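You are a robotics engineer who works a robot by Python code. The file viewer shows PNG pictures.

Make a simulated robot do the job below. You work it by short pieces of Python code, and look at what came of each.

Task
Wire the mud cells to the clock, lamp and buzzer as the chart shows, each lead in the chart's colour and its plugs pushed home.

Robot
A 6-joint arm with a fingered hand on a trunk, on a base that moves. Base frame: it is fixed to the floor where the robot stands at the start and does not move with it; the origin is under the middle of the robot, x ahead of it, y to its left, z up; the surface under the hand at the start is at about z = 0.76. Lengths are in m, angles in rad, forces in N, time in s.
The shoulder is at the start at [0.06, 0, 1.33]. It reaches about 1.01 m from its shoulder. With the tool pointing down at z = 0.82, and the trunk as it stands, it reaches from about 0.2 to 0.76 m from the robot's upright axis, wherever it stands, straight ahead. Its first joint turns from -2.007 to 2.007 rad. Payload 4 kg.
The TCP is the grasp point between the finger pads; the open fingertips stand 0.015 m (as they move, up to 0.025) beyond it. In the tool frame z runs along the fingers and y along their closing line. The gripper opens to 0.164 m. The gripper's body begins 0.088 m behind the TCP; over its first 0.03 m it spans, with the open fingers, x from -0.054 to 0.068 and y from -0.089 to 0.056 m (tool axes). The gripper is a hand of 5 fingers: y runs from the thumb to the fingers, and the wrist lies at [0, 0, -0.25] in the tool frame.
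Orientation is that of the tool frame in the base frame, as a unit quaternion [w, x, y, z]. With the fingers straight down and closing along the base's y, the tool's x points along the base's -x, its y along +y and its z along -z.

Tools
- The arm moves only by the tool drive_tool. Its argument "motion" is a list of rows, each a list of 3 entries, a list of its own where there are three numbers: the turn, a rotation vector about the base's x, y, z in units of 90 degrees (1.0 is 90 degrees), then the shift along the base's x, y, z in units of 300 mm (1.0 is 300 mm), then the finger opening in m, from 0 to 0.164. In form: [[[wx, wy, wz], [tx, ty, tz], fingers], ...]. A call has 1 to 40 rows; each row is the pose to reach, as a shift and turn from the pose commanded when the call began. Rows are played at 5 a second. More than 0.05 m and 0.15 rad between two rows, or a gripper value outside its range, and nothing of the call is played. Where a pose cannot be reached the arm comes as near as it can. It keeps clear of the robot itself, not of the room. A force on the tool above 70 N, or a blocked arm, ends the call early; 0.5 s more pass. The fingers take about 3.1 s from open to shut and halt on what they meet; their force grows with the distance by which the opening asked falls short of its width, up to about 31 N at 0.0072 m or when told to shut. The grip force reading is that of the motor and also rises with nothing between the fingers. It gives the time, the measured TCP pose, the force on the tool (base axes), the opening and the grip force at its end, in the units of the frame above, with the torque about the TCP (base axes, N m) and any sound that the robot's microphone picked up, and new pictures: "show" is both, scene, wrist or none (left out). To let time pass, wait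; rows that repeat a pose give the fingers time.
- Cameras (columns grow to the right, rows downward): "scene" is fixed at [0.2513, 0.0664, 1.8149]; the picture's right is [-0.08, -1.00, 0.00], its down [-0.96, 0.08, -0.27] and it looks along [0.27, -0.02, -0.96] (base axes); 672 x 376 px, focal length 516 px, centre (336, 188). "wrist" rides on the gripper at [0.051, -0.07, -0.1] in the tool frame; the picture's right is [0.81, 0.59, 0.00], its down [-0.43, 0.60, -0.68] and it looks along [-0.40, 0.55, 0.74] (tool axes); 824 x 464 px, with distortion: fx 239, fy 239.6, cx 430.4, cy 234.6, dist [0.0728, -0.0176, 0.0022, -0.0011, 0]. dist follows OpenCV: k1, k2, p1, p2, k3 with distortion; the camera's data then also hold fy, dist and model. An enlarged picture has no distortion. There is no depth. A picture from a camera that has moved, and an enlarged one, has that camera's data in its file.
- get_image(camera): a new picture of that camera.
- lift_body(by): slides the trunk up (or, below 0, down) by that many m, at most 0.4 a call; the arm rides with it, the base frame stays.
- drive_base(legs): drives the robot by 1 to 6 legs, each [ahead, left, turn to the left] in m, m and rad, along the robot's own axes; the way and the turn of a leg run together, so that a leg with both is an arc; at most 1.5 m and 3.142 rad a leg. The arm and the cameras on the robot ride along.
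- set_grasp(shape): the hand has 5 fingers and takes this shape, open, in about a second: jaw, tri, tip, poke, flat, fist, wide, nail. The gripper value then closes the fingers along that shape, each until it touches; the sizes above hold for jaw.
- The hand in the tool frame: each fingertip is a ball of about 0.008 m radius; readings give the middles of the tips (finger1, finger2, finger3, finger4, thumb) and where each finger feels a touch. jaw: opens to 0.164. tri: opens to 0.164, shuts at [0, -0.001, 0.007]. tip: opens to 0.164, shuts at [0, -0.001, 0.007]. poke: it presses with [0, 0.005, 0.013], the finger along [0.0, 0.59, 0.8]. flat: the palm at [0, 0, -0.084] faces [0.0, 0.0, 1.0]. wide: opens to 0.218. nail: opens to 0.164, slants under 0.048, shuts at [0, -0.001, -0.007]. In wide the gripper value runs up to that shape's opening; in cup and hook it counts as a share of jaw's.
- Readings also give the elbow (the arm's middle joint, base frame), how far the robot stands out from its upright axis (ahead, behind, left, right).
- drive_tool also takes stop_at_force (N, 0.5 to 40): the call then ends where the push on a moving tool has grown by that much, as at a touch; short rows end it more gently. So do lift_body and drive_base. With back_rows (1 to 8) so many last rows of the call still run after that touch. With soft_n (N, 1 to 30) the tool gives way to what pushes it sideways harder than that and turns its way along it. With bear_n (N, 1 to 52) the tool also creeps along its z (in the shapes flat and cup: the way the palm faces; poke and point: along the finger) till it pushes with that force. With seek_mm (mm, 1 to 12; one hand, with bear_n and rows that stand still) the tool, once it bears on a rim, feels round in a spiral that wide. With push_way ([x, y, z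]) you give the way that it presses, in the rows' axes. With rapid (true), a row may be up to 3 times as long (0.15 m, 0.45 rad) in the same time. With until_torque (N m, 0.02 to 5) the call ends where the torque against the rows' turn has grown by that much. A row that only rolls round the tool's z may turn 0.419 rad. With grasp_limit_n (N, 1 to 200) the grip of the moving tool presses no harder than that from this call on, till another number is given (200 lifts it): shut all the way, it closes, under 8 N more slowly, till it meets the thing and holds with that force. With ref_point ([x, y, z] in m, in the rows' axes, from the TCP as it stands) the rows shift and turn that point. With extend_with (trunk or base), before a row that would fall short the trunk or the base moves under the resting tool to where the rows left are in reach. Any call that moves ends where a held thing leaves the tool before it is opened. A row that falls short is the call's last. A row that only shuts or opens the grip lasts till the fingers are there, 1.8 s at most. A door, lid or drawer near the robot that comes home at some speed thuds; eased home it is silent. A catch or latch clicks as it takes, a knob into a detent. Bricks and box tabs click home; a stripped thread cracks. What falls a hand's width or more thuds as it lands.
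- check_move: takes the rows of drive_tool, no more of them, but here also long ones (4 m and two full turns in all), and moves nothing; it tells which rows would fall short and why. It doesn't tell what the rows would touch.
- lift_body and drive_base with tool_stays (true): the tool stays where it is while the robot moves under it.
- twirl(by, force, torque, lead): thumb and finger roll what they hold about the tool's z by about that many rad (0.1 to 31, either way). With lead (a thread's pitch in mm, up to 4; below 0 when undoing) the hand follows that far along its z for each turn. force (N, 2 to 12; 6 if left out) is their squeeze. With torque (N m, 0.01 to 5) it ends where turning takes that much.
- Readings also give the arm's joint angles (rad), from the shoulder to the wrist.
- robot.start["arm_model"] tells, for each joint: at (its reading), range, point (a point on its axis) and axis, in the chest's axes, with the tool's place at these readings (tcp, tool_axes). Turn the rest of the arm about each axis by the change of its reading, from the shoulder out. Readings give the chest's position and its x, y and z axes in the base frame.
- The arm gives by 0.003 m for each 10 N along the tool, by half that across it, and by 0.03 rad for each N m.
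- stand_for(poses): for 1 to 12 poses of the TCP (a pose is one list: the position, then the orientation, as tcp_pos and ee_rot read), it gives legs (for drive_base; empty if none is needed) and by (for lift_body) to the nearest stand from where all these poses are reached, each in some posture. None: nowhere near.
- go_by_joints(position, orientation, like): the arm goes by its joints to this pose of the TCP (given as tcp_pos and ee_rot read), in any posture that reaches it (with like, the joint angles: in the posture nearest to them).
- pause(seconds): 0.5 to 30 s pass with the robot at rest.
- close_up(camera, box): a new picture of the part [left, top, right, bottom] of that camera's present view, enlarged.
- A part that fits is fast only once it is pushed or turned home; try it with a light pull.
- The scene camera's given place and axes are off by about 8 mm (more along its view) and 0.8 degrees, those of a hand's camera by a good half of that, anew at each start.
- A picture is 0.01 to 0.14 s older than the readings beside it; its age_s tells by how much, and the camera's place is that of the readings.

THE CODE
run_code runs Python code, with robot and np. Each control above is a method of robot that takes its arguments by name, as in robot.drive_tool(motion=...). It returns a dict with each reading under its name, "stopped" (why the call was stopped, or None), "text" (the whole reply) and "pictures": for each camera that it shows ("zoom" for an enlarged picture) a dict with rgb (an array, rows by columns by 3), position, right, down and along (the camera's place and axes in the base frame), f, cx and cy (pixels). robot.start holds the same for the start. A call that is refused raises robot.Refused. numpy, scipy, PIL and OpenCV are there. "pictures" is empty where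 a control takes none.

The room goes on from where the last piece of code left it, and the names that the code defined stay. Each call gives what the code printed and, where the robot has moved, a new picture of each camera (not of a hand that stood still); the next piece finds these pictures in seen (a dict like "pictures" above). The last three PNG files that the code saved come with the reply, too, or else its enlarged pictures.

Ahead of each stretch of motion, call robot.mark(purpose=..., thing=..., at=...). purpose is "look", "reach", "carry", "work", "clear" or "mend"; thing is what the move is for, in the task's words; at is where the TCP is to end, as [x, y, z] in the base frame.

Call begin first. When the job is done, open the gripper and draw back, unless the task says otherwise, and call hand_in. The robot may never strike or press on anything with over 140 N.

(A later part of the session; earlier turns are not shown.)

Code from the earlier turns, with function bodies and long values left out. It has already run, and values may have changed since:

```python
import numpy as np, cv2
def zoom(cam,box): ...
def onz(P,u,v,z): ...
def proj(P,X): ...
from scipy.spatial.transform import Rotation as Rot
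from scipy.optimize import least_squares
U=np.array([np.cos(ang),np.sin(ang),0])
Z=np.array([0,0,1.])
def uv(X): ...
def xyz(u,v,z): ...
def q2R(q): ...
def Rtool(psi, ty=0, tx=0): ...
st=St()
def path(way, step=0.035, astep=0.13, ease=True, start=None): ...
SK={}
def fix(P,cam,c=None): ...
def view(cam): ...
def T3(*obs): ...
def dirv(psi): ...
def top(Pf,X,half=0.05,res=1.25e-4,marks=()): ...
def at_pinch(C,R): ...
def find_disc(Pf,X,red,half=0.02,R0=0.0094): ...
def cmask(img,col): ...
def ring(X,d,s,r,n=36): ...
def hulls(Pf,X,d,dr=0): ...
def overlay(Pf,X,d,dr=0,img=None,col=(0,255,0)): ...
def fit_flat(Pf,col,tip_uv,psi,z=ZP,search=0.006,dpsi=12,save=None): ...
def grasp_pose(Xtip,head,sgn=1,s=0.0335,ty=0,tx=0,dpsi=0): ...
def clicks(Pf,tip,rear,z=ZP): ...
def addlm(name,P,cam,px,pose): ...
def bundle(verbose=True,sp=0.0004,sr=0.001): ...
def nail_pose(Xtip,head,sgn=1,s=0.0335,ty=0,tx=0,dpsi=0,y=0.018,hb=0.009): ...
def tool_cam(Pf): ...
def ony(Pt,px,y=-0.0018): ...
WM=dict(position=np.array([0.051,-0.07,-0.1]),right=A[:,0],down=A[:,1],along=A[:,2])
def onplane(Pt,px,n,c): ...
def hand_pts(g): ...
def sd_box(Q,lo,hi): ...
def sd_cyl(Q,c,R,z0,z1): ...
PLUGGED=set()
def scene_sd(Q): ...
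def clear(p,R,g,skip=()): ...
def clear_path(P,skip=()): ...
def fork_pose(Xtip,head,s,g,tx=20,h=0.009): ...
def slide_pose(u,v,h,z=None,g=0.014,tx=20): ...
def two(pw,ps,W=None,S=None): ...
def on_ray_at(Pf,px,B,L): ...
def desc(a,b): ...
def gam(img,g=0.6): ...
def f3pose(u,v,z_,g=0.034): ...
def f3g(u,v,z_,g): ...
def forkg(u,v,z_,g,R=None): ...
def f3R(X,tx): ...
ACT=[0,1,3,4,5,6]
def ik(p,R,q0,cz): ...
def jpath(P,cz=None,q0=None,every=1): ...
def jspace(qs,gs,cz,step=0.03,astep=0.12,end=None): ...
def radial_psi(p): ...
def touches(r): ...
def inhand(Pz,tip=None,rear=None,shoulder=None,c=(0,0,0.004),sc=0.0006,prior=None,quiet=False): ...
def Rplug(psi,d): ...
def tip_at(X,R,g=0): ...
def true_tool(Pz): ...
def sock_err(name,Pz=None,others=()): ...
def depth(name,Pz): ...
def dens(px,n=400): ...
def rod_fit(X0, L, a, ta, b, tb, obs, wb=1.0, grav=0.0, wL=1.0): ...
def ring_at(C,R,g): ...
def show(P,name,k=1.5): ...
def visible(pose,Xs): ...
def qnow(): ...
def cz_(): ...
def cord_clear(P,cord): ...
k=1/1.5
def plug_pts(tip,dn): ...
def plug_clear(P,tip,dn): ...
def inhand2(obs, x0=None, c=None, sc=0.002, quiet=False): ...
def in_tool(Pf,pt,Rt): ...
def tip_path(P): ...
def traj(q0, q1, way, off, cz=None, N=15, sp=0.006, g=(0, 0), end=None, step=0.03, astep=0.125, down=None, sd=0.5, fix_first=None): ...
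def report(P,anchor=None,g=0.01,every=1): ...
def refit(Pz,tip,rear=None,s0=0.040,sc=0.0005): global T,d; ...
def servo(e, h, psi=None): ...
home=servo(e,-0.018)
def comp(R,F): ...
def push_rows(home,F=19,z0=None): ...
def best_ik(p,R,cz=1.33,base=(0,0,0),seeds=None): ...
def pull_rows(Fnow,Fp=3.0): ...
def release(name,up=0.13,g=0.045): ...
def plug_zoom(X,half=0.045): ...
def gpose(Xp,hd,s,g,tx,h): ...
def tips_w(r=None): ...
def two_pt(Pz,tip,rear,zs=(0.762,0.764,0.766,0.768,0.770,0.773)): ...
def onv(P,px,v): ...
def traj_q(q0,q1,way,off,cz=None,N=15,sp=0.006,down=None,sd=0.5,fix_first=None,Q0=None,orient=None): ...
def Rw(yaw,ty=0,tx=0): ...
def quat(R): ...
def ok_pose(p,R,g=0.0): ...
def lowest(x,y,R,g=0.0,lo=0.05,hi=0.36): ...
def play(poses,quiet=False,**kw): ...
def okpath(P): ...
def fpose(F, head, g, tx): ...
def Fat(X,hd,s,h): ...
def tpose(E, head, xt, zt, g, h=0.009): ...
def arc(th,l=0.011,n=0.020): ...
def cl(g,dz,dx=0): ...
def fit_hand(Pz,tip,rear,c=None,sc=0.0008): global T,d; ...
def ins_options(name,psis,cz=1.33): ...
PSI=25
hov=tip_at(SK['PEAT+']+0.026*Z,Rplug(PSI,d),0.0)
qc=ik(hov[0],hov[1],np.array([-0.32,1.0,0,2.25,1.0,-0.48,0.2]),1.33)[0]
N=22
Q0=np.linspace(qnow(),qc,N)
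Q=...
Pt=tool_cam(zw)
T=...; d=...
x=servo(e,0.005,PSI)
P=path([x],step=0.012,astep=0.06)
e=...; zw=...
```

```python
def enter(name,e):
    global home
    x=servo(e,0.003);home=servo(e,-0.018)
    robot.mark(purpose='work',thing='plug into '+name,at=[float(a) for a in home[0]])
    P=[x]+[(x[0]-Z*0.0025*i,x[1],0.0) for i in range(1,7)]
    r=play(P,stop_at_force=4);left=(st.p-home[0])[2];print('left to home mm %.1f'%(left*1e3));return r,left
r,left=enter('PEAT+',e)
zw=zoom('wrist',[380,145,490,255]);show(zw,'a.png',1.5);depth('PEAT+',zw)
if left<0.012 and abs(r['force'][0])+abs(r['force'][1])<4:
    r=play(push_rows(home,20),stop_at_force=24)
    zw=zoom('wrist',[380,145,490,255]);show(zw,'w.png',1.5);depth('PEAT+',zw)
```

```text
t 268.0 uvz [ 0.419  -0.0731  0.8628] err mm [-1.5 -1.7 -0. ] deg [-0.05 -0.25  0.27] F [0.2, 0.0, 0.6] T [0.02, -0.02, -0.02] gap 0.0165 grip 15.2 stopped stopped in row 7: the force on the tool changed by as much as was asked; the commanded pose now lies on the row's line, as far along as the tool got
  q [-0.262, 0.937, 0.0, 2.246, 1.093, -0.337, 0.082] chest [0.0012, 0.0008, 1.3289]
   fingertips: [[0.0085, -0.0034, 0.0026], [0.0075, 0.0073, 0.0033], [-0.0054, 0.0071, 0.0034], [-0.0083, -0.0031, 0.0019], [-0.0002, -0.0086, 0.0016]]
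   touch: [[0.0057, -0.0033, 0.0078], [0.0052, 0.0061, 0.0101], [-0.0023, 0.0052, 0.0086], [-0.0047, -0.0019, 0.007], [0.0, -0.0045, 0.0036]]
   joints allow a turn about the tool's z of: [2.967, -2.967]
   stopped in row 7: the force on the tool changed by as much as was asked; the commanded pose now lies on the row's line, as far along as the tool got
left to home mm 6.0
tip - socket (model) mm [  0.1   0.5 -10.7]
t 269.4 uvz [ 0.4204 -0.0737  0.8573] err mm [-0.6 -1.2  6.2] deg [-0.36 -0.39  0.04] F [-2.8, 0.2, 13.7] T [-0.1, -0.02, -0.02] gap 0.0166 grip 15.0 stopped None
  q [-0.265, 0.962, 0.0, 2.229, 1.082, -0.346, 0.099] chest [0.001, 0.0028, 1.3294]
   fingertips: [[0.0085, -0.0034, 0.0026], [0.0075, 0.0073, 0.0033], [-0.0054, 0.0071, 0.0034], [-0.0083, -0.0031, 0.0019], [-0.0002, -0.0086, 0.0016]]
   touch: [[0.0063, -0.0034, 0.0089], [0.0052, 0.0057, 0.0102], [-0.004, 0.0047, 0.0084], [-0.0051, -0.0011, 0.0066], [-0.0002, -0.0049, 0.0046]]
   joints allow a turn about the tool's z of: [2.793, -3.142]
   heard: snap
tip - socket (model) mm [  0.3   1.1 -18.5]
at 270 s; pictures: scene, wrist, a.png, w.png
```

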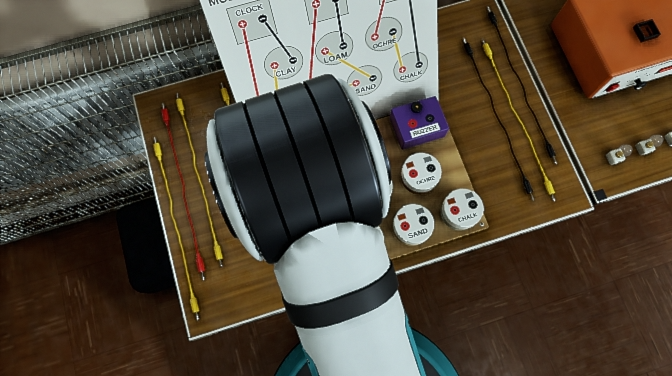

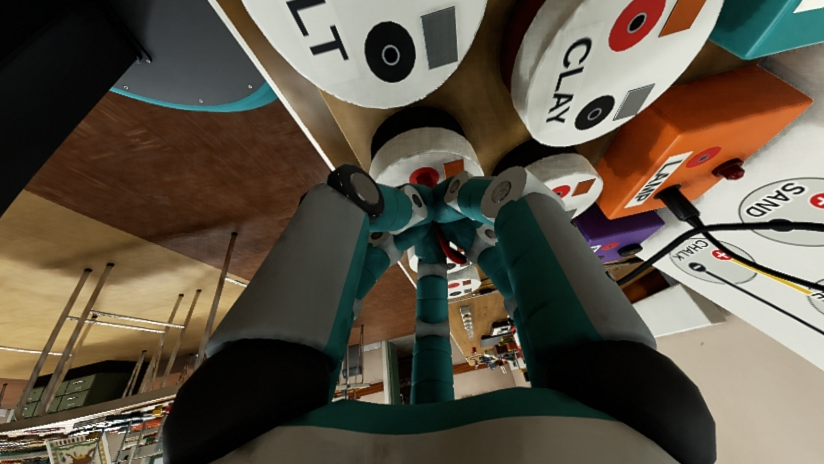

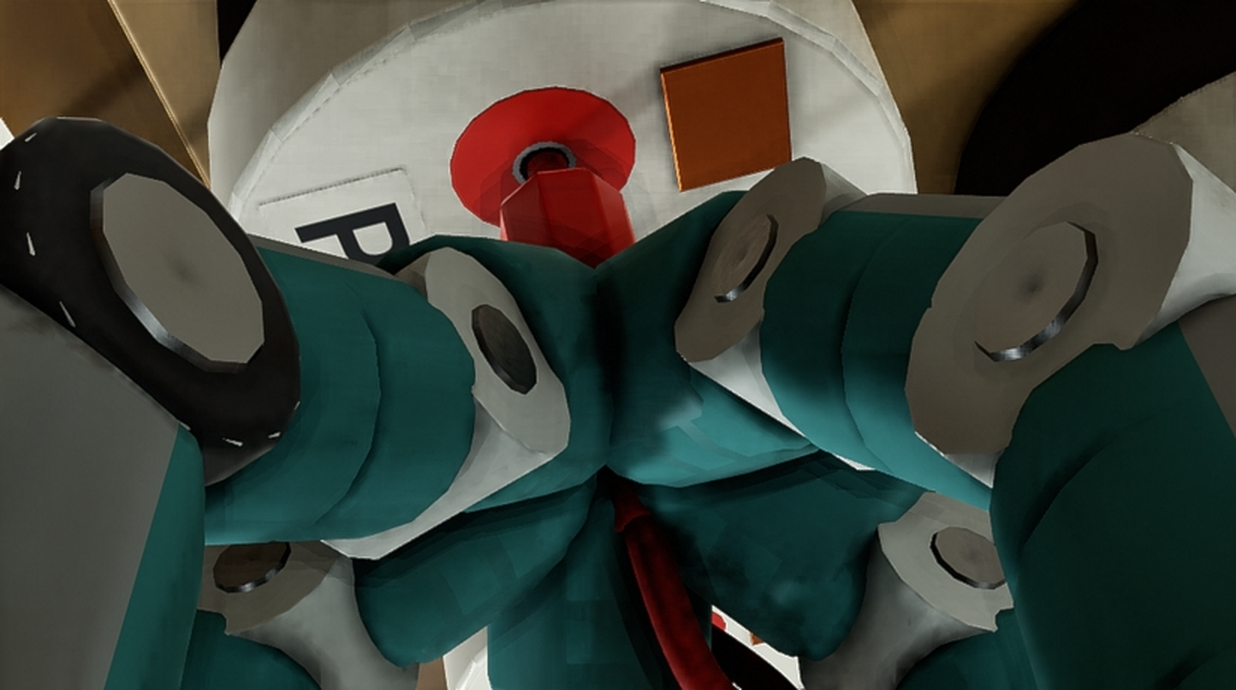

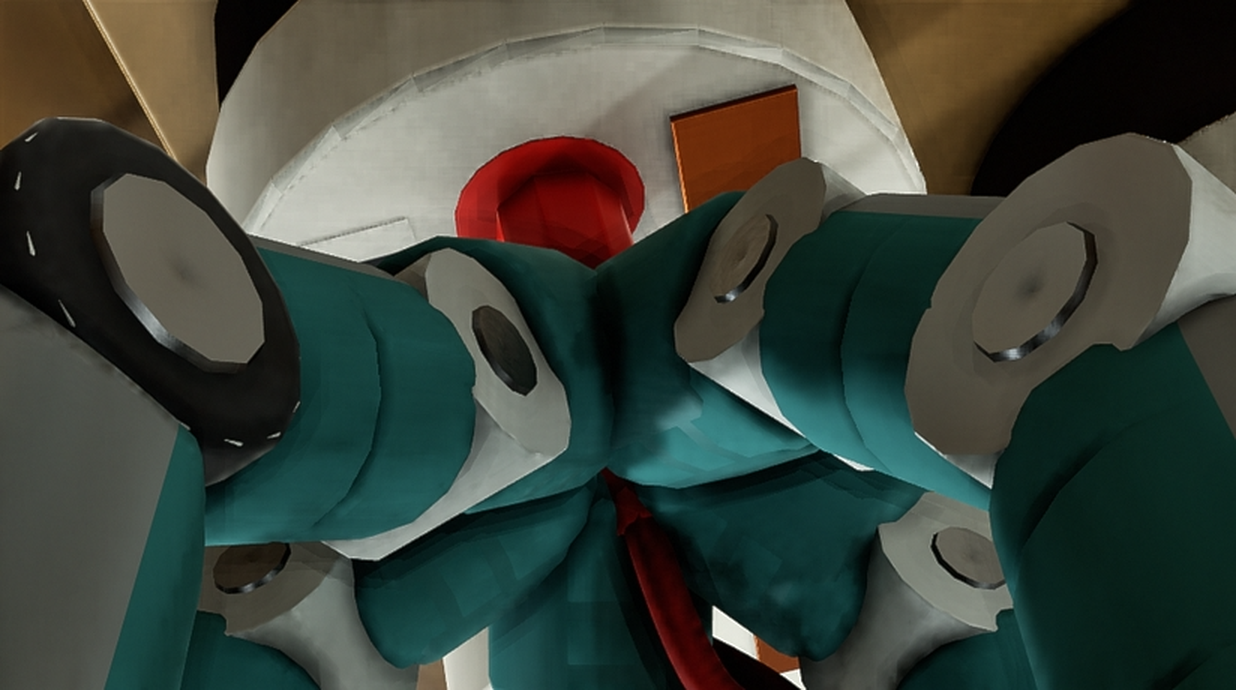

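```python
def pull(name,extra=0.0022):
    F=np.array(st.last['force']);p=st.p-comp(st.R,-F)+comp(st.R,Z*3.0)+extra*Z
    robot.mark(purpose='work',thing='plug in '+name+', light pull test',at=[float(a) for a in p])
    r=play([((st.p+p)/2,st.R,0.0),(p,st.R,0.0),(p,st.R,0.0)]);depth(name,view('wrist'));return r
r=pull('PEAT+',0.0015)
```

```text
t 270.4 uvz [ 0.4201 -0.0735  0.8576] err mm [ 0.  -1.8  0.1] deg [-0.19 -0.2   0.14] F [-1.3, 0.2, -3.5] T [0.04, 0.02, 0.02] gap 0.0165 grip 15.4 stopped None
  q [-0.264, 0.956, 0.0, 2.234, 1.082, -0.342, 0.098] chest [0.0028, 0.0015, 1.3287]
   fingertips: [[0.0085, -0.0034, 0.0026], [0.0075, 0.0073, 0.0033], [-0.0054, 0.0071, 0.0034], [-0.0083, -0.0031, 0.0019], [-0.0002, -0.0086, 0.0016]]
   touch: [[0.0061, -0.0027, 0.0073], [0.0049, 0.0065, 0.0102], [-0.0026, 0.0061, 0.0088], [-0.0056, -0.0019, 0.0082], [-0.0002, -0.0048, 0.0046]]
   joints allow a turn about the tool's z of: [2.967, -3.142]
tip - socket (model) mm [ -1.6  -0.2 -18.2]
at 270 s; pictures: scene, wrist
```

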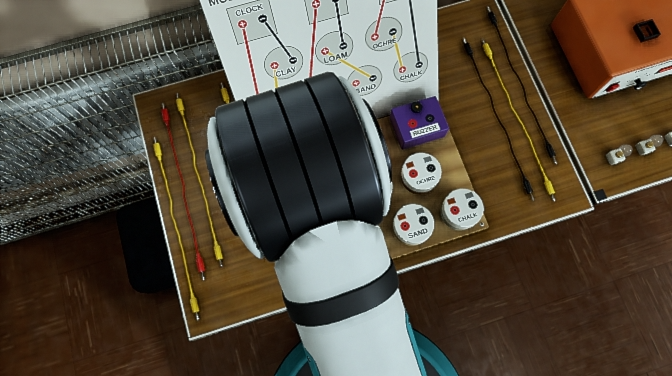

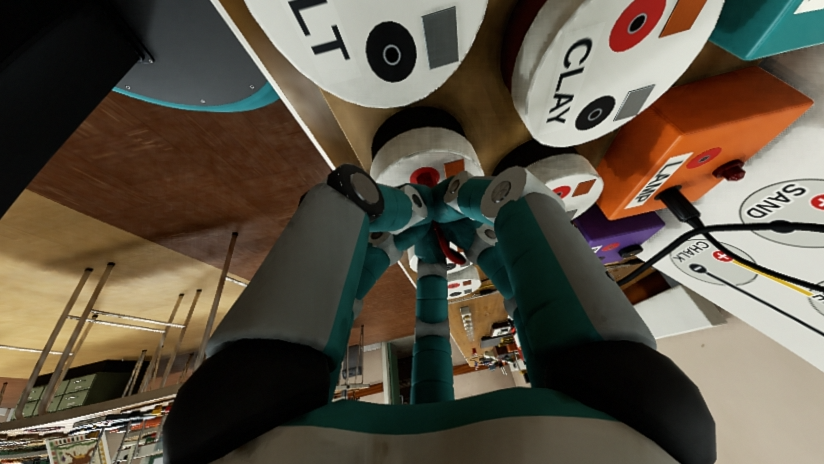

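```python
def let_go(name,g=0.04,up=0.045):
    PLUGGED.add(name);p,R=st.p.copy(),st.R.copy()
    return [(p,R,0.03),(p+0.008*Z,R,0.036),(p+0.024*Z-0.003*R[:,2],R,g),(p+up*Z-0.008*R[:,2],R,g)]
P0=let_go('PEAT+')
qa=ik(P0[-1][0],P0[-1][1],qnow(),1.33)[0]
x=ring_at(xyz(0.275,-0.095,0.66),Rtool(85,0,-26),0.06);b=best_ik(x[0],x[1],seeds=[[0.4,1.6,0,2.0,-0.4,-0.9,-0.3]]);print(b);qb=ik(x[0],x[1],np.array(b[2]),1.33)[0]
Q=traj_q(qa,qb,[xyz(0.36,-0.07,0.925),xyz(0.295,-0.08,0.87),xyz(0.275,-0.09,0.77)],np.zeros(3),N=16);print(Q[::3,ACT].round(2))
p_,R_=st.p,st.R;st.p=P0[-1][0];P1=jspace(Q,np.linspace(0.04,0.06,len(Q)),1.33,step=0.035,end=x);st.p=p_
P=P0+P1;print([clear(*a,skip=('plugPEAT+',))[0] for a in P]);print([uv(a[0]).round(3).tolist() for a in P1]);print(okpath(P))
```

```text
(np.float64(0.0), np.float64(-0.34), [0.37, 1.73, 0.0, 2.06, -0.25, -1.07, -0.34])
[[-0.28  0.79  2.31  1.35 -0.31 -0.17]
 [-0.42  0.79  2.44  1.44 -0.47 -0.2 ]
 [-0.49  1.    2.44  1.25 -0.55 -0.24]
 [-0.4   1.23  2.38  0.8  -0.66 -0.27]
 [-0.1   1.45  2.27  0.27 -0.85 -0.31]
 [ 0.37  1.73  2.06 -0.25 -1.07 -0.34]]
[0.0127, 0.0199, 0.0384, 0.0641, 0.0711, 0.0814, 0.0774, 0.0708, 0.0675, 0.0606, 0.0548, 0.0515, 0.0504, 0.0392, 0.0301, 0.0254, 0.0238, 0.0266, 0.031, 0.0333]
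[[0.405, -0.069, 0.917], [0.373, -0.069, 0.925], [0.345, -0.072, 0.92], [0.324, -0.074, 0.905], [0.307, -0.078, 0.889], [0.296, -0.08, 0.874], [0.29, -0.082, 0.859], [0.286, -0.084, 0.842], [0.281, -0.086, 0.823], [0.278, -0.088, 0.801], [0.275, -0.09, 0.776], [0.274, -0.092, 0.751], [0.273, -0.093, 0.725], [0.273, -0.094, 0.698], [0.272, -0.095, 0.675], [0.272, -0.095, 0.665]]
True
at 270 s; pictures: scene, wrist
```

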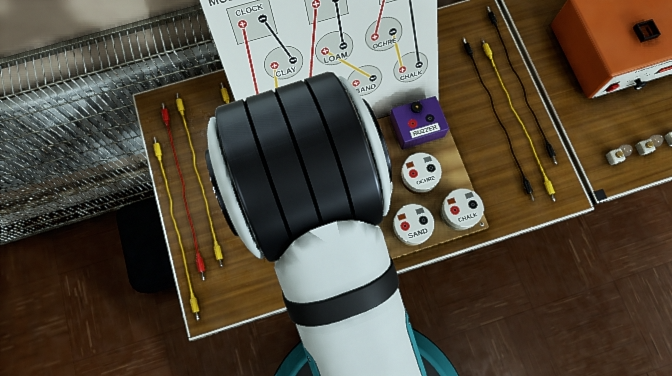

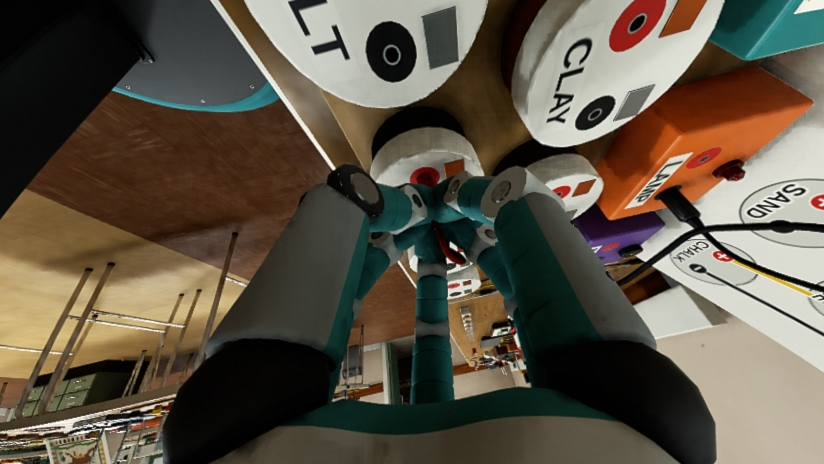

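```python
robot.mark(purpose='clear',thing='plug in PEAT+',at=[float(a) for a in P0[-1][0]])
r=play(P0,quiet=True)
robot.mark(purpose='reach',thing='red lead, second plug hanging at the edge',at=[float(a) for a in x[0]])
r=play(P1,grasp_limit_n=200)
zw=zoom('wrist',[340,100,550,300]);show(zw,'w.png',1.5);zs=zoom('scene',[330,225,420,310]);show(zs,'a.png',2)
```

```text
t 276.6 uvz [ 0.2715 -0.0946  0.666 ] err mm [-0.9  0.   0.6] deg [ 0.15 -0.05  0.08] F [-0.3, -0.1, -0.3] T [0.02, -0.02, -0.03] gap 0.0571 grip 0.1 stopped None
  q [0.391, 1.731, 0.0, 2.066, -0.257, -1.07, -0.358] chest [0.0019, 0.0008, 1.3284]
   fingertips: [[0.0362, -0.0128, 0.0069], [0.0226, 0.0305, 0.0074], [-0.0225, 0.0309, 0.0066], [-0.0353, -0.0112, 0.0065], [-0.0004, -0.0383, 0.0068]]
   joints allow a turn about the tool's z of: [3.316, -2.618]
at 277 s; pictures: scene, wrist, w.png, a.png
```

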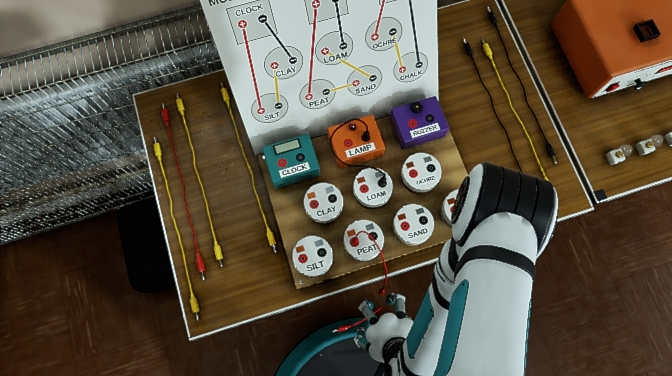

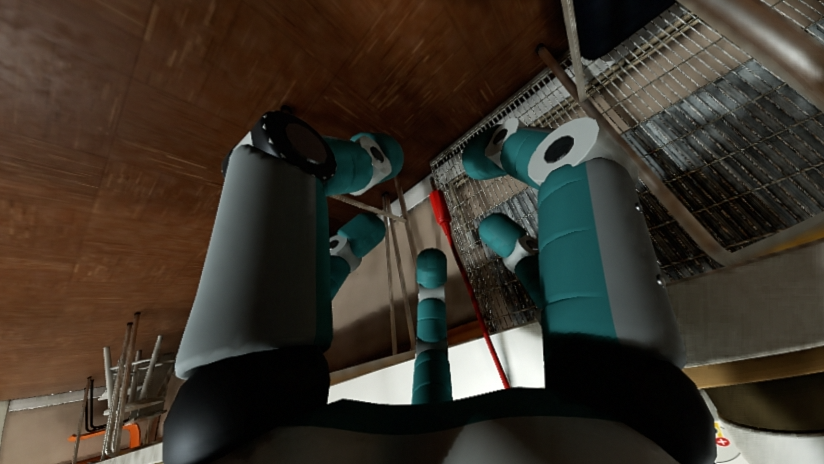

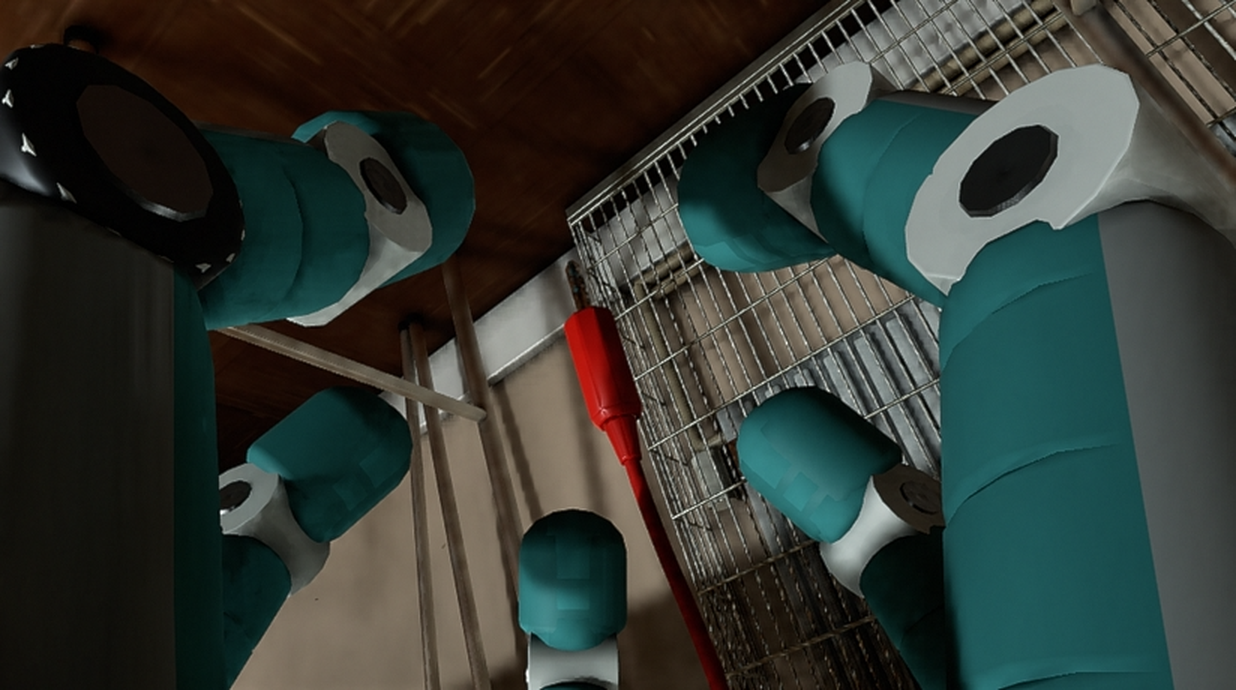

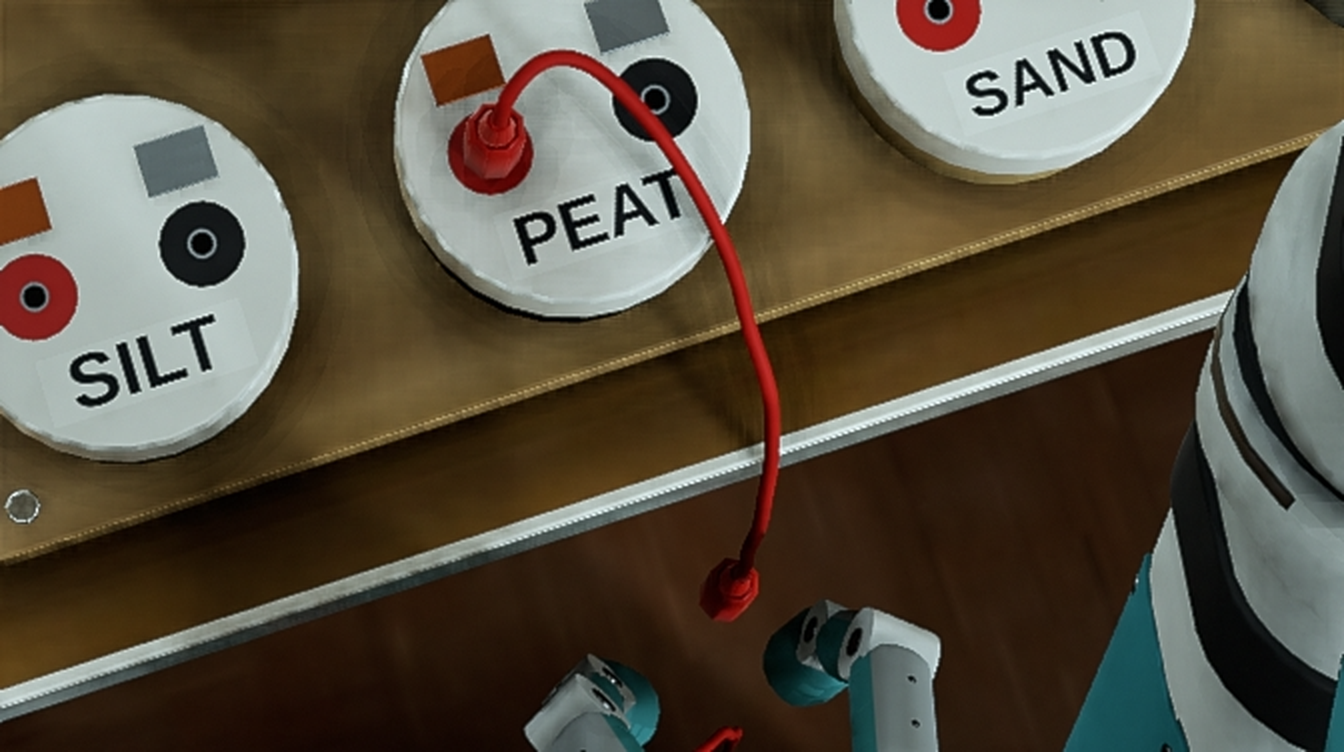

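```python
def fit_world(obs,x0):
    # obs: (calibrated picture, s, px, sigma_mm)
    def mod(x): dd=np.array([x[3],x[4],-1.]);return x[:3],dd/np.linalg.norm(dd)
    def res(x):
        X0,dd=mod(x);o=[x[3]/2,x[4]/2]
        for P_,s,px,sg in obs:
            X=X0-s*dd;o+=list((proj(P_,X)-px)/P_['f']*np.linalg.norm(X-P_['position'])/(sg*1e-3))
        return o
    s=least_squares(res,np.r_[x0,0,0],x_scale=[.001]*3+[.03]*2);X,dd=mod(s.x);C=np.linalg.inv(s.jac.T@s.jac)
    print('tip',uv(X).round(4),'dir',uv(dd).round(3),'sd',np.sqrt(np.diag(C)).round(4),'cost %.1f'%s.cost);return X,dd
Wf,Sf=fix(zw,'wrist'),fix(zs,'scene')
tp,dn=fit_world([(Wf,0,(572*k,262*k),0.5),(Wf,0.018,(589*k,322*k),0.6),(Wf,0.043,(615*k,403*k),0.6),(Wf,0.055,(631*k,460*k),0.4),(Sf,0.055,(372,284),0.7),(Sf,0.043,(367.5,292),0.7),(Sf,0.018,(362.5,299),0.9)],xyz(0.32,-0.11,0.6))
def hang_grasp(tp,dn,lean,psi=88,ty=0,s=0.034,off=0.002,g0=0.044):
    Cg=tp-s*dn;Rg=Rtool(psi,ty,-lean);b=-Rg[:,2]*0.6-U*0.8;b/=np.linalg.norm(b)
    P=path([ring_at(Cg+0.028*b,Rg,g0+0.006),ring_at(Cg-off*U,Rg,g0)],step=0.014,astep=0.08)
    P.append(ring_at(Cg-off*U,Rg,0.0));return P
for lean in (16,20,24):
    P=hang_grasp(tp,dn,lean);print(lean,'mismatch %.0f'%np.degrees(np.arccos(P[-1][1][:,2]@dn)),[clear(*a)[0] for a in P],plug_clear(P[:-1],tp,dn),best_ik(*P[-1][:2],seeds=[qnow()]))
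```

```text
tip [ 0.3259 -0.1123  0.5915] dir [-0.065  0.075 -0.995] sd [0.0008 0.0004 0.0004 0.0172 0.0106] cost 15.3
16 mismatch 20 [0.0279, 0.018, 0.012, 0.0065, 0.0001, -0.0046, -0.0046] [0.0169, 0.0102, 0.0075, 0.0071, 0.0088, 0.0122] (np.float64(0.0), np.float64(-0.68), [0.24, 1.67, 0.0, 1.89, -0.18, -0.68, -0.27])
20 mismatch 24 [0.0286, 0.0202, 0.0154, 0.0105, 0.0056, 0.0024, 0.0031] [0.0168, 0.0105, 0.0079, 0.0074, 0.0087, 0.0119] (np.float64(0.0), np.float64(-0.64), [0.27, 1.7, 0.0, 1.89, -0.22, -0.77, -0.28])
24 mismatch 28 [0.0298, 0.0231, 0.0183, 0.0149, 0.0099, 0.0074, 0.0106] [0.0172, 0.0111, 0.0083, 0.0076, 0.0086, 0.0116] (np.float64(0.0), np.float64(-0.55), [0.31, 1.73, 0.0, 1.89, -0.26, -0.87, -0.29])
at 277 s; pictures: none, as the robot has not moved
```

```python
P=hang_grasp(tp,dn,22,psi=88,ty=-2,s=0.035)
robot.mark(purpose='reach',thing='red lead, second plug',at=[float(a) for a in P[-1][0]])
r=play(P,grasp_limit_n=15)
zw=zoom('wrist',[380,145,490,255]);show(np.clip((zw['rgb']/255.)**0.7*255,0,255).astype('uint8'),'w.png',1.5);zs=zoom('scene',[300,100,420,200]);show(zs,'a.png',2)
```

```text
t 279.7 uvz [ 0.3229 -0.1163  0.6324] err mm [-0.6 -1.5  0.6] deg [ 0.1  -0.41  0.2 ] F [0.3, -0.1, 0.5] T [0.03, 0.0, 0.04] gap 0.0072 grip 15.5 stopped None
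  q [0.351, 1.705, 0.0, 1.897, -0.318, -0.81, -0.278] chest [0.0021, 0.0007, 1.3284]
   fingertips: [[0.0127, -0.0031, 0.0073], [0.0082, 0.0115, 0.0069], [-0.0087, 0.0109, 0.0071], [-0.0113, -0.004, 0.0072], [0.0001, -0.0112, 0.0057]]
   touch: [[0.0056, -0.0017, 0.0071], [0.0047, 0.0061, 0.0063], [-0.0052, 0.0061, 0.0062], [-0.006, -0.0007, 0.0077], [0.0007, -0.0058, 0.0076]]
   joints allow a turn about the tool's z of: [3.142, -2.618]
at 281 s; pictures: scene, wrist, w.png, a.png
```

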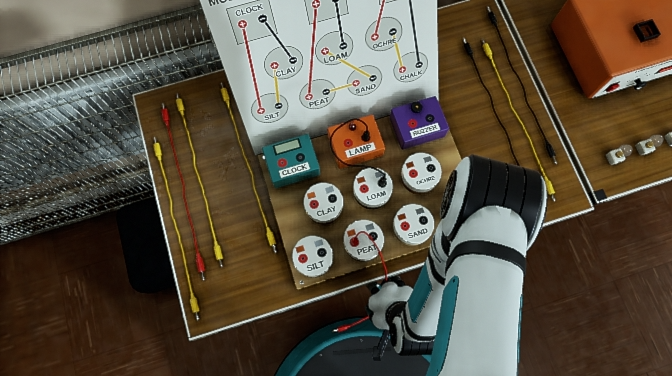

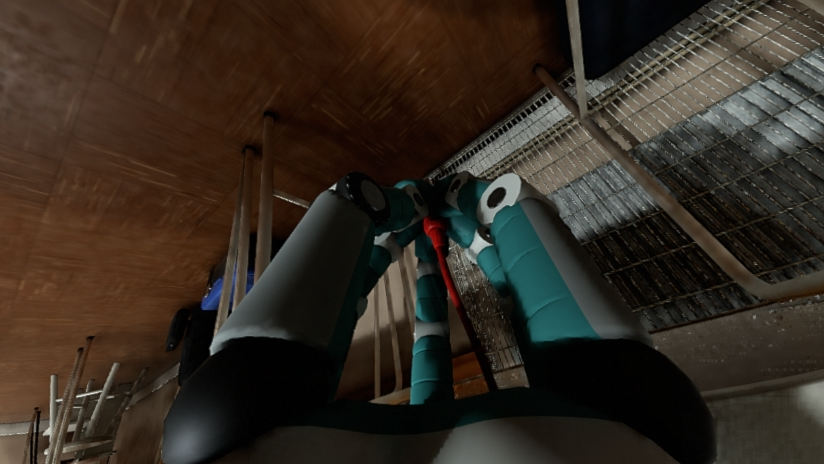

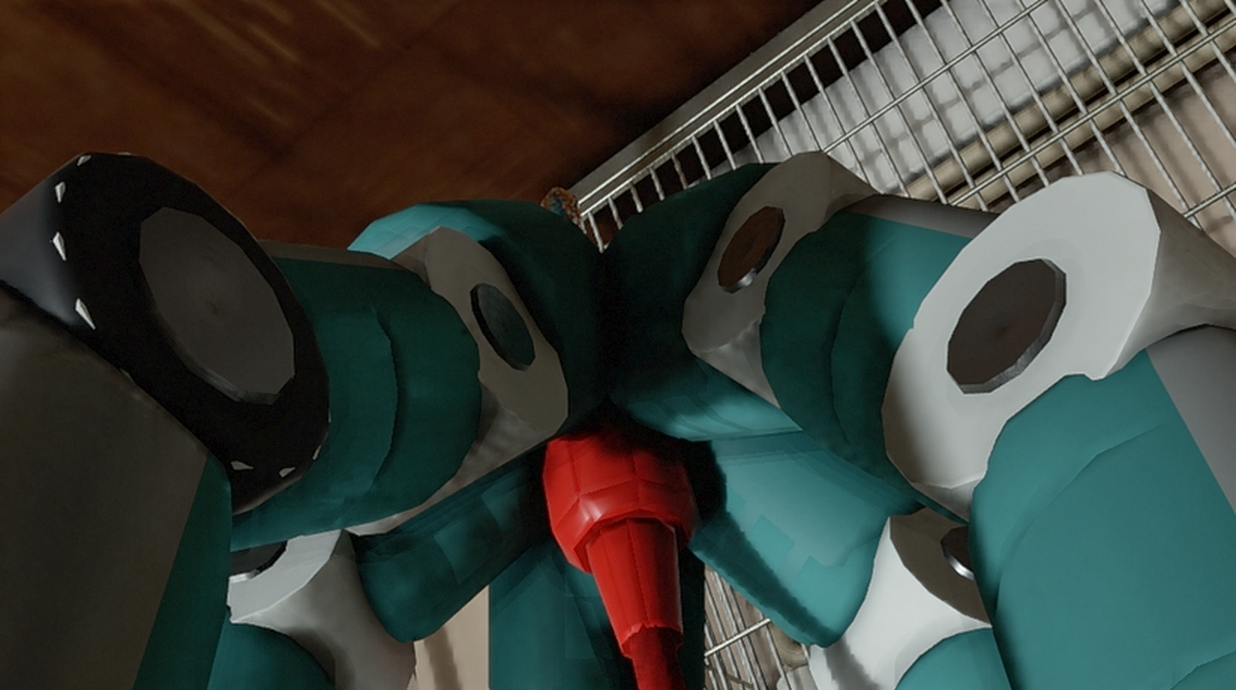

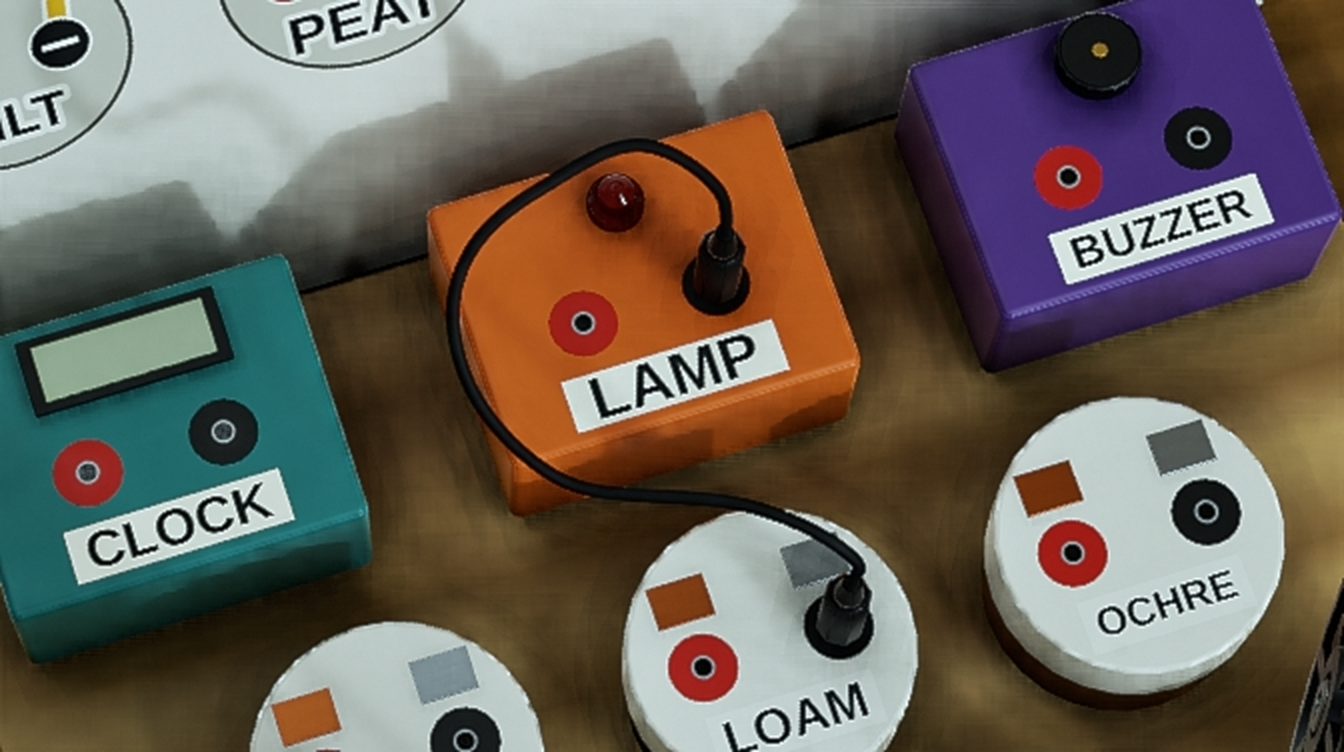

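```python
fit_hand(zw,(557*k,189*k),(650*k,638*k),sc=0.0005)
WP=view('wrist')
def cam_of(entry):
    p=np.array(entry['tcp_pos']);R=q2R(entry['ee_rot']);Q={a:b for a,b in WP.items() if a!='rgb'}
    Q.update(position=p+R@WM['position'],right=R@WM['right'],down=R@WM['down'],along=R@WM['along']);return fix(Q,'wrist')
def log_at(t): return min(st.log,key=lambda l:abs(l['clock']-t))
Sf=fix(zs,'scene')
sp=np.array([(850,558),(790,517),(700,498),(600,490),(510,440),(460,355),(458,275),(520,200),(600,155),(645,146),(700,170),(724,215)])/2
W1=cam_of(log_at(240.8));w1=[(497,215),(510,221),(540,205),(600,174),(640,173),(666,188),(650,208),(620,205),(590,193)]
W2=cam_of(log_at(196.6));w2=[(392,100),(415,140),(445,156),(497,115),(501,60),(500,10)]
zz=np.interp(np.linspace(0,1,len(sp)),[0,.15,.5,.8,1],[0.87,0.9,0.94,0.92,0.87])
a0,b0=SK['LOAM-']+0.037*Z,SK['LAMP-']+0.037*Z
X0=dens([a0]+[onz(Sf,*c,z) for c,z in zip(sp,zz)]+[b0],25)
X,c=rod_fit(X0,0.294,a0,Z,b0,-Z,[(Sf,sp),(W1,w1),(W2,w2)],wb=0.5);print(c);print(uv(X).round(3));CORD={'5':X}
```

```text
T [ 0.0007 -0.0073  0.0396] d [ 0.004 -0.251  0.968] tilt 14.5 sd [0.0003 0.0003 0.0005 0.0075 0.0101] cost 1.1
 s of fingers [0.0322, 0.0363, 0.036, 0.0322, 0.0318] world dir [ 0.14  0.03 -0.99]
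433.1066180630926
[[ 0.517 -0.165  0.859]
 [ 0.515 -0.166  0.871]
 [ 0.516 -0.164  0.884]
 [ 0.522 -0.157  0.892]
 [ 0.531 -0.148  0.894]
 [ 0.538 -0.138  0.891]
 [ 0.544 -0.127  0.888]
 [ 0.55  -0.116  0.888]
 [ 0.556 -0.106  0.893]
 [ 0.561 -0.098  0.902]
 [ 0.569 -0.096  0.912]
 [ 0.578 -0.097  0.921]
 [ 0.583 -0.089  0.929]
 [ 0.594 -0.084  0.933]
 [ 0.607 -0.087  0.934]
 [ 0.618 -0.092  0.93 ]
 [ 0.626 -0.099  0.923]
 [ 0.631 -0.105  0.914]
 [ 0.632 -0.111  0.903]
 [ 0.637 -0.12   0.895]
 [ 0.641 -0.131  0.889]
 [ 0.64  -0.143  0.884]
 [ 0.634 -0.153  0.881]
 [ 0.625 -0.161  0.876]
 [ 0.619 -0.165  0.865]]
at 281 s; pictures: none, as the robot has not moved
```

```python
ins_options('LAMP+',(-80,-72,-60,-45,0))
for ps in (-80,-72,-62,0):
    x=tip_at(SK['LAMP+']-0.018*Z,Rplug(ps,d),0.03);print(ps,'open',clear(*x,skip=('LAMP',)),clear(*x,skip=('LAMP','LAMPtop','plugLAMP-')))
```

```text
-80 (0.0008, 'LAMPtop', 'f1.0') [[-0.07, 1.33, 0.0, 1.14, -0.1, 0.92, 2.88]]
-72 (-0.0, 'LAMPtop', 'f1.0') [[-0.08, 1.32, 0.0, 1.16, -0.14, 0.9, 2.78]]
-60 (-0.0001, 'LAMPtop', 'f1.0') [[-0.1, 1.3, 0.0, 1.2, -0.2, 0.86, 2.64]]
-45 (0.0002, 'plugLAMP-', 'f2.1') [[-0.12, 1.28, 0.0, 1.26, -0.27, 0.79, 2.46]]
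0 (0.0054, 'LAMPtop', 'f2.0') [[-0.14, 1.19, 0.0, 1.47, -0.52, 0.52, 1.95], [-0.14, 1.19, 0.0, 1.47, 2.62, -0.52, -1.19]]
-80 open (-0.0041, 'LAMPtop', 'f1.0') (0.0161, 'chart', 'cam')
-72 open (-0.0071, 'LAMPtop', 'f1.0') (0.0129, 'chart', 'cam')
-62 open (-0.0085, 'LAMPtop', 'f1.0') (0.0116, 'chart', 'cam')
0 open (-0.0024, 'LAMPtop', 'f2.0') (0.0297, 'CLOCK', 'f5.1')
at 281 s; pictures: none, as the robot has not moved
```

```python
PSI=-78;hov=tip_at(SK['LAMP+']+0.026*Z,Rplug(PSI,d),0.0)
qc=ik(hov[0],hov[1],np.array([-0.07,1.3,0,1.2,-0.1,0.9,2.85]),1.33)[0]
Q=traj_q(qnow(),qc,[xyz(0.305,-0.112,0.66),xyz(0.29,-0.09,0.77),xyz(0.32,-0.04,0.865),xyz(0.42,-0.015,0.925),xyz(0.53,-0.055,0.955),xyz(0.595,-0.112,0.945),xyz(0.613,-0.124,0.895)],T,N=24,fix_first=2,down=d,sd=0.6)
print(Q[::2,ACT].round(2))
P=jspace(Q,[0]*len(Q),1.33,step=0.03,astep=0.125,end=hov);report(P,'PEAT+',every=2);print(okpath(P))
```

```text
[[ 0.35  1.7   1.9  -0.32 -0.81 -0.28]
 [ 0.34  1.52  2.1  -0.28 -0.74 -0.27]
 [ 0.27  1.31  2.27 -0.22 -0.59 -0.17]
 [ 0.16  1.08  2.38 -0.18 -0.37 -0.  ]
 [-0.01  0.87  2.44 -0.15 -0.15  0.23]
 [-0.16  0.71  2.44 -0.16  0.05  0.51]
 [-0.24  0.63  2.35 -0.17  0.21  0.83]
 [-0.24  0.61  2.21 -0.19  0.37  1.17]
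 [-0.21  0.65  2.03 -0.21  0.52  1.53]
 [-0.16  0.75  1.82 -0.21  0.66  1.9 ]
 [-0.1   0.89  1.59 -0.18  0.79  2.28]
 [-0.08  1.11  1.35 -0.14  0.89  2.66]]
min clear (0.0006, 'table', 'f2.2') 33 rows
max dq 0.16 max e 0.0002 min margin 0.12
0 [ 0.327 -0.112  0.606] (0.005, 'table', 'f2.2') D 0.226 dir [ 0.12  0.04 -0.99] win [ 0.9 -0.   0.4]
2 [ 0.307 -0.108  0.662] (0.0051, 'table', 'f2.2') D 0.188 dir [ 0.03  0.05 -1.  ] win [ 1.  -0.1  0.3]
4 [ 0.295 -0.1    0.719] (0.0235, 'table', 'f2.1') D 0.153 dir [-0.08  0.08 -0.99] win [ 1.  -0.1  0.2]
6 [ 0.292 -0.085  0.775] (0.0455, 'PEAT', 'f2.1') D 0.124 dir [-0.18  0.1  -0.98] win [ 1.  -0.2  0.1]
8 [ 0.304 -0.061  0.826] (0.0619, 'PEAT', 'f2.0') D 0.106 dir [-0.25  0.1  -0.96] win [ 1.  -0.3 -0. ]
10 [ 0.327 -0.034  0.871] (0.0775, 'plugPEAT+', 'f3.0') D 0.108 dir [-0.28  0.1  -0.95] win [ 0.9 -0.4 -0. ]
12 [ 0.372 -0.015  0.903] (0.0785, 'plugPEAT+', 'f3.0') D 0.117 dir [-0.25  0.11 -0.96] win [ 0.8 -0.6 -0. ]
14 [ 0.42  -0.013  0.925] (0.0913, 'plugPEAT+', 'f3.0') D 0.132 dir [-0.2   0.13 -0.97] win [ 0.7 -0.7  0. ]
16 [ 0.459 -0.024  0.94 ] (0.1081, 'plugPEAT+', 'f4.0') D 0.149 dir [-0.16  0.14 -0.98] win [ 0.5 -0.9  0. ]
18 [ 0.495 -0.038  0.95 ] (0.1262, 'plugPEAT+', 'f4.0') D 0.168 dir [-0.11  0.15 -0.98] win [ 0.3 -1.   0.1]
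20 [ 0.528 -0.053  0.955] (0.1446, 'plugPEAT+', 'f4.0') D 0.187 dir [-0.06  0.14 -0.99] win [ 0.  -1.   0.1]
22 [ 0.557 -0.074  0.955] (0.1382, 'plugLOAM-', 'f3.0') D 0.203 dir [-0.02  0.13 -0.99] win [-0.2 -1.   0.1]
24 [ 0.581 -0.098  0.951] (0.124, 'plugLAMP-', 'f1.0') D 0.218 dir [ 0.02  0.1  -0.99] win [-0.4 -0.9  0.2]
26 [ 0.6   -0.114  0.94 ] (0.1038, 'plugLAMP-', 'f1.0') D 0.227 dir [ 0.04  0.08 -1.  ] win [-0.6 -0.8  0.2]
28 [ 0.61  -0.122  0.909] (0.0715, 'plugLAMP-', 'f1.0') D 0.220 dir [ 0.03  0.05 -1.  ] win [-0.8 -0.6  0.2]
30 [ 0.617 -0.126  0.874] (0.0383, 'plugLAMP-', 'f1.0') D 0.213 dir [ 0.02  0.02 -1.  ] win [-0.9 -0.4  0.2]
32 [ 0.619 -0.127  0.848] (0.0188, 'plugLAMP-', 'f1.0') D 0.209 dir [ 0.  0. -1.] win [-0.9 -0.2  0.3]
True
at 281 s; pictures: scene, wrist
```

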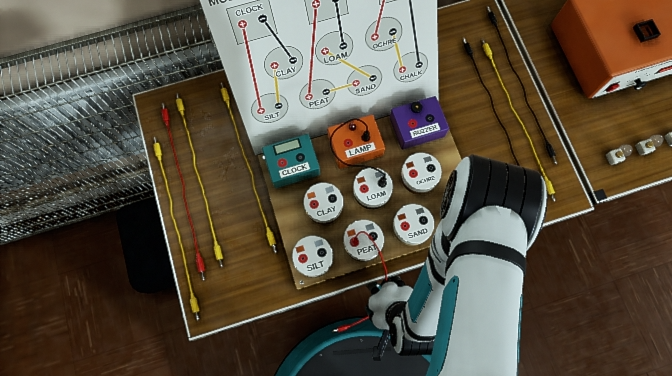

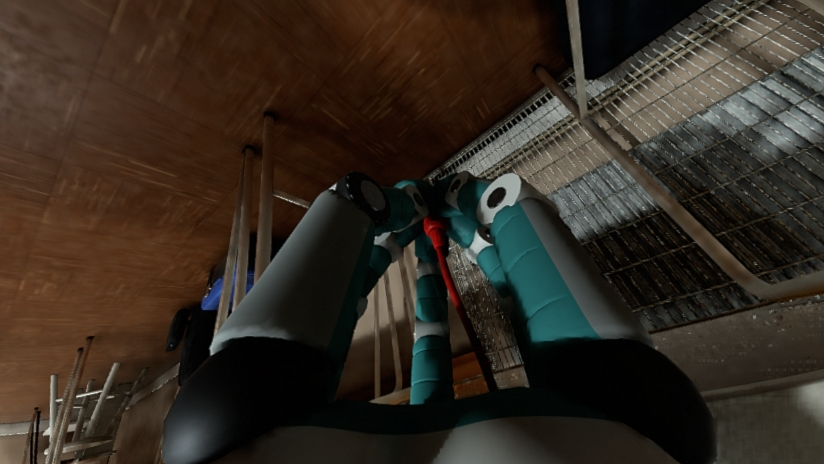

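```python
Q=traj_q(qnow(),qc,[xyz(0.297,-0.112,0.635),xyz(0.283,-0.095,0.755),xyz(0.32,-0.04,0.865),xyz(0.42,-0.015,0.925),xyz(0.53,-0.055,0.955),xyz(0.595,-0.112,0.945),xyz(0.613,-0.124,0.895)],T,N=26,fix_first=2,down=d,sd=0.6)
P=jspace(Q,[0]*len(Q),1.33,step=0.03,astep=0.125,end=hov);report(P,'PEAT+',every=40)
if okpath(P):
    robot.mark(purpose='carry',thing='red lead, second plug to LAMP+',at=[float(a) for a in hov[0]])
    r=play(P)
    zw=zoom('wrist',[380,145,490,255]);show(zw,'w.png',1.5);e=sock_err('LAMP+',others=[])
```

```text
min clear (0.0108, 'table', 'f2.2') 33 rows
max dq 0.17 max e 0.0002 min margin 0.12
0 [ 0.321 -0.112  0.603] (0.0108, 'table', 'f2.2') D 0.231 dir [ 0.12  0.04 -0.99] win [ 0.9 -0.   0.4]
32 [ 0.619 -0.127  0.848] (0.0188, 'plugLAMP-', 'f1.0') D 0.209 dir [ 0.  0. -1.] win [-0.9 -0.2  0.3]
t 287.7 uvz [ 0.6222 -0.1275  0.8886] err mm [ 0.5 -1.9  0.3] deg [-0.18  0.19  0.18] F [0.7, 0.5, 0.7] T [0.01, -0.05, 0.02] gap 0.0061 grip 15.4 stopped None
  q [-0.065, 1.204, 0.0, 1.25, -0.113, 0.929, 2.848] chest [0.0033, 0.0007, 1.3291]
   fingertips: [[0.0111, -0.0027, 0.0061], [0.0084, 0.0105, 0.007], [-0.0069, 0.01, 0.0059], [-0.0092, -0.0031, 0.0066], [0.0004, -0.01, 0.0062]]
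   touch: [[0.0059, -0.0026, 0.007], [0.0047, 0.006, 0.0061], [-0.0042, 0.0056, 0.0061], [-0.0051, -0.0007, 0.007], [0.0009, -0.0049, 0.0065]]
   joints allow a turn about the tool's z of: [0.175, -5.76]
LAMP+ d(uv) mm [-0.8  0.8] R 9.49 q 0.97 | 
tip - socket mm [-1.2  -1.36 26.08] seen dir [-0.0009 -0.0032 -1.    ]
at 288 s; pictures: scene, wrist, w.png
```

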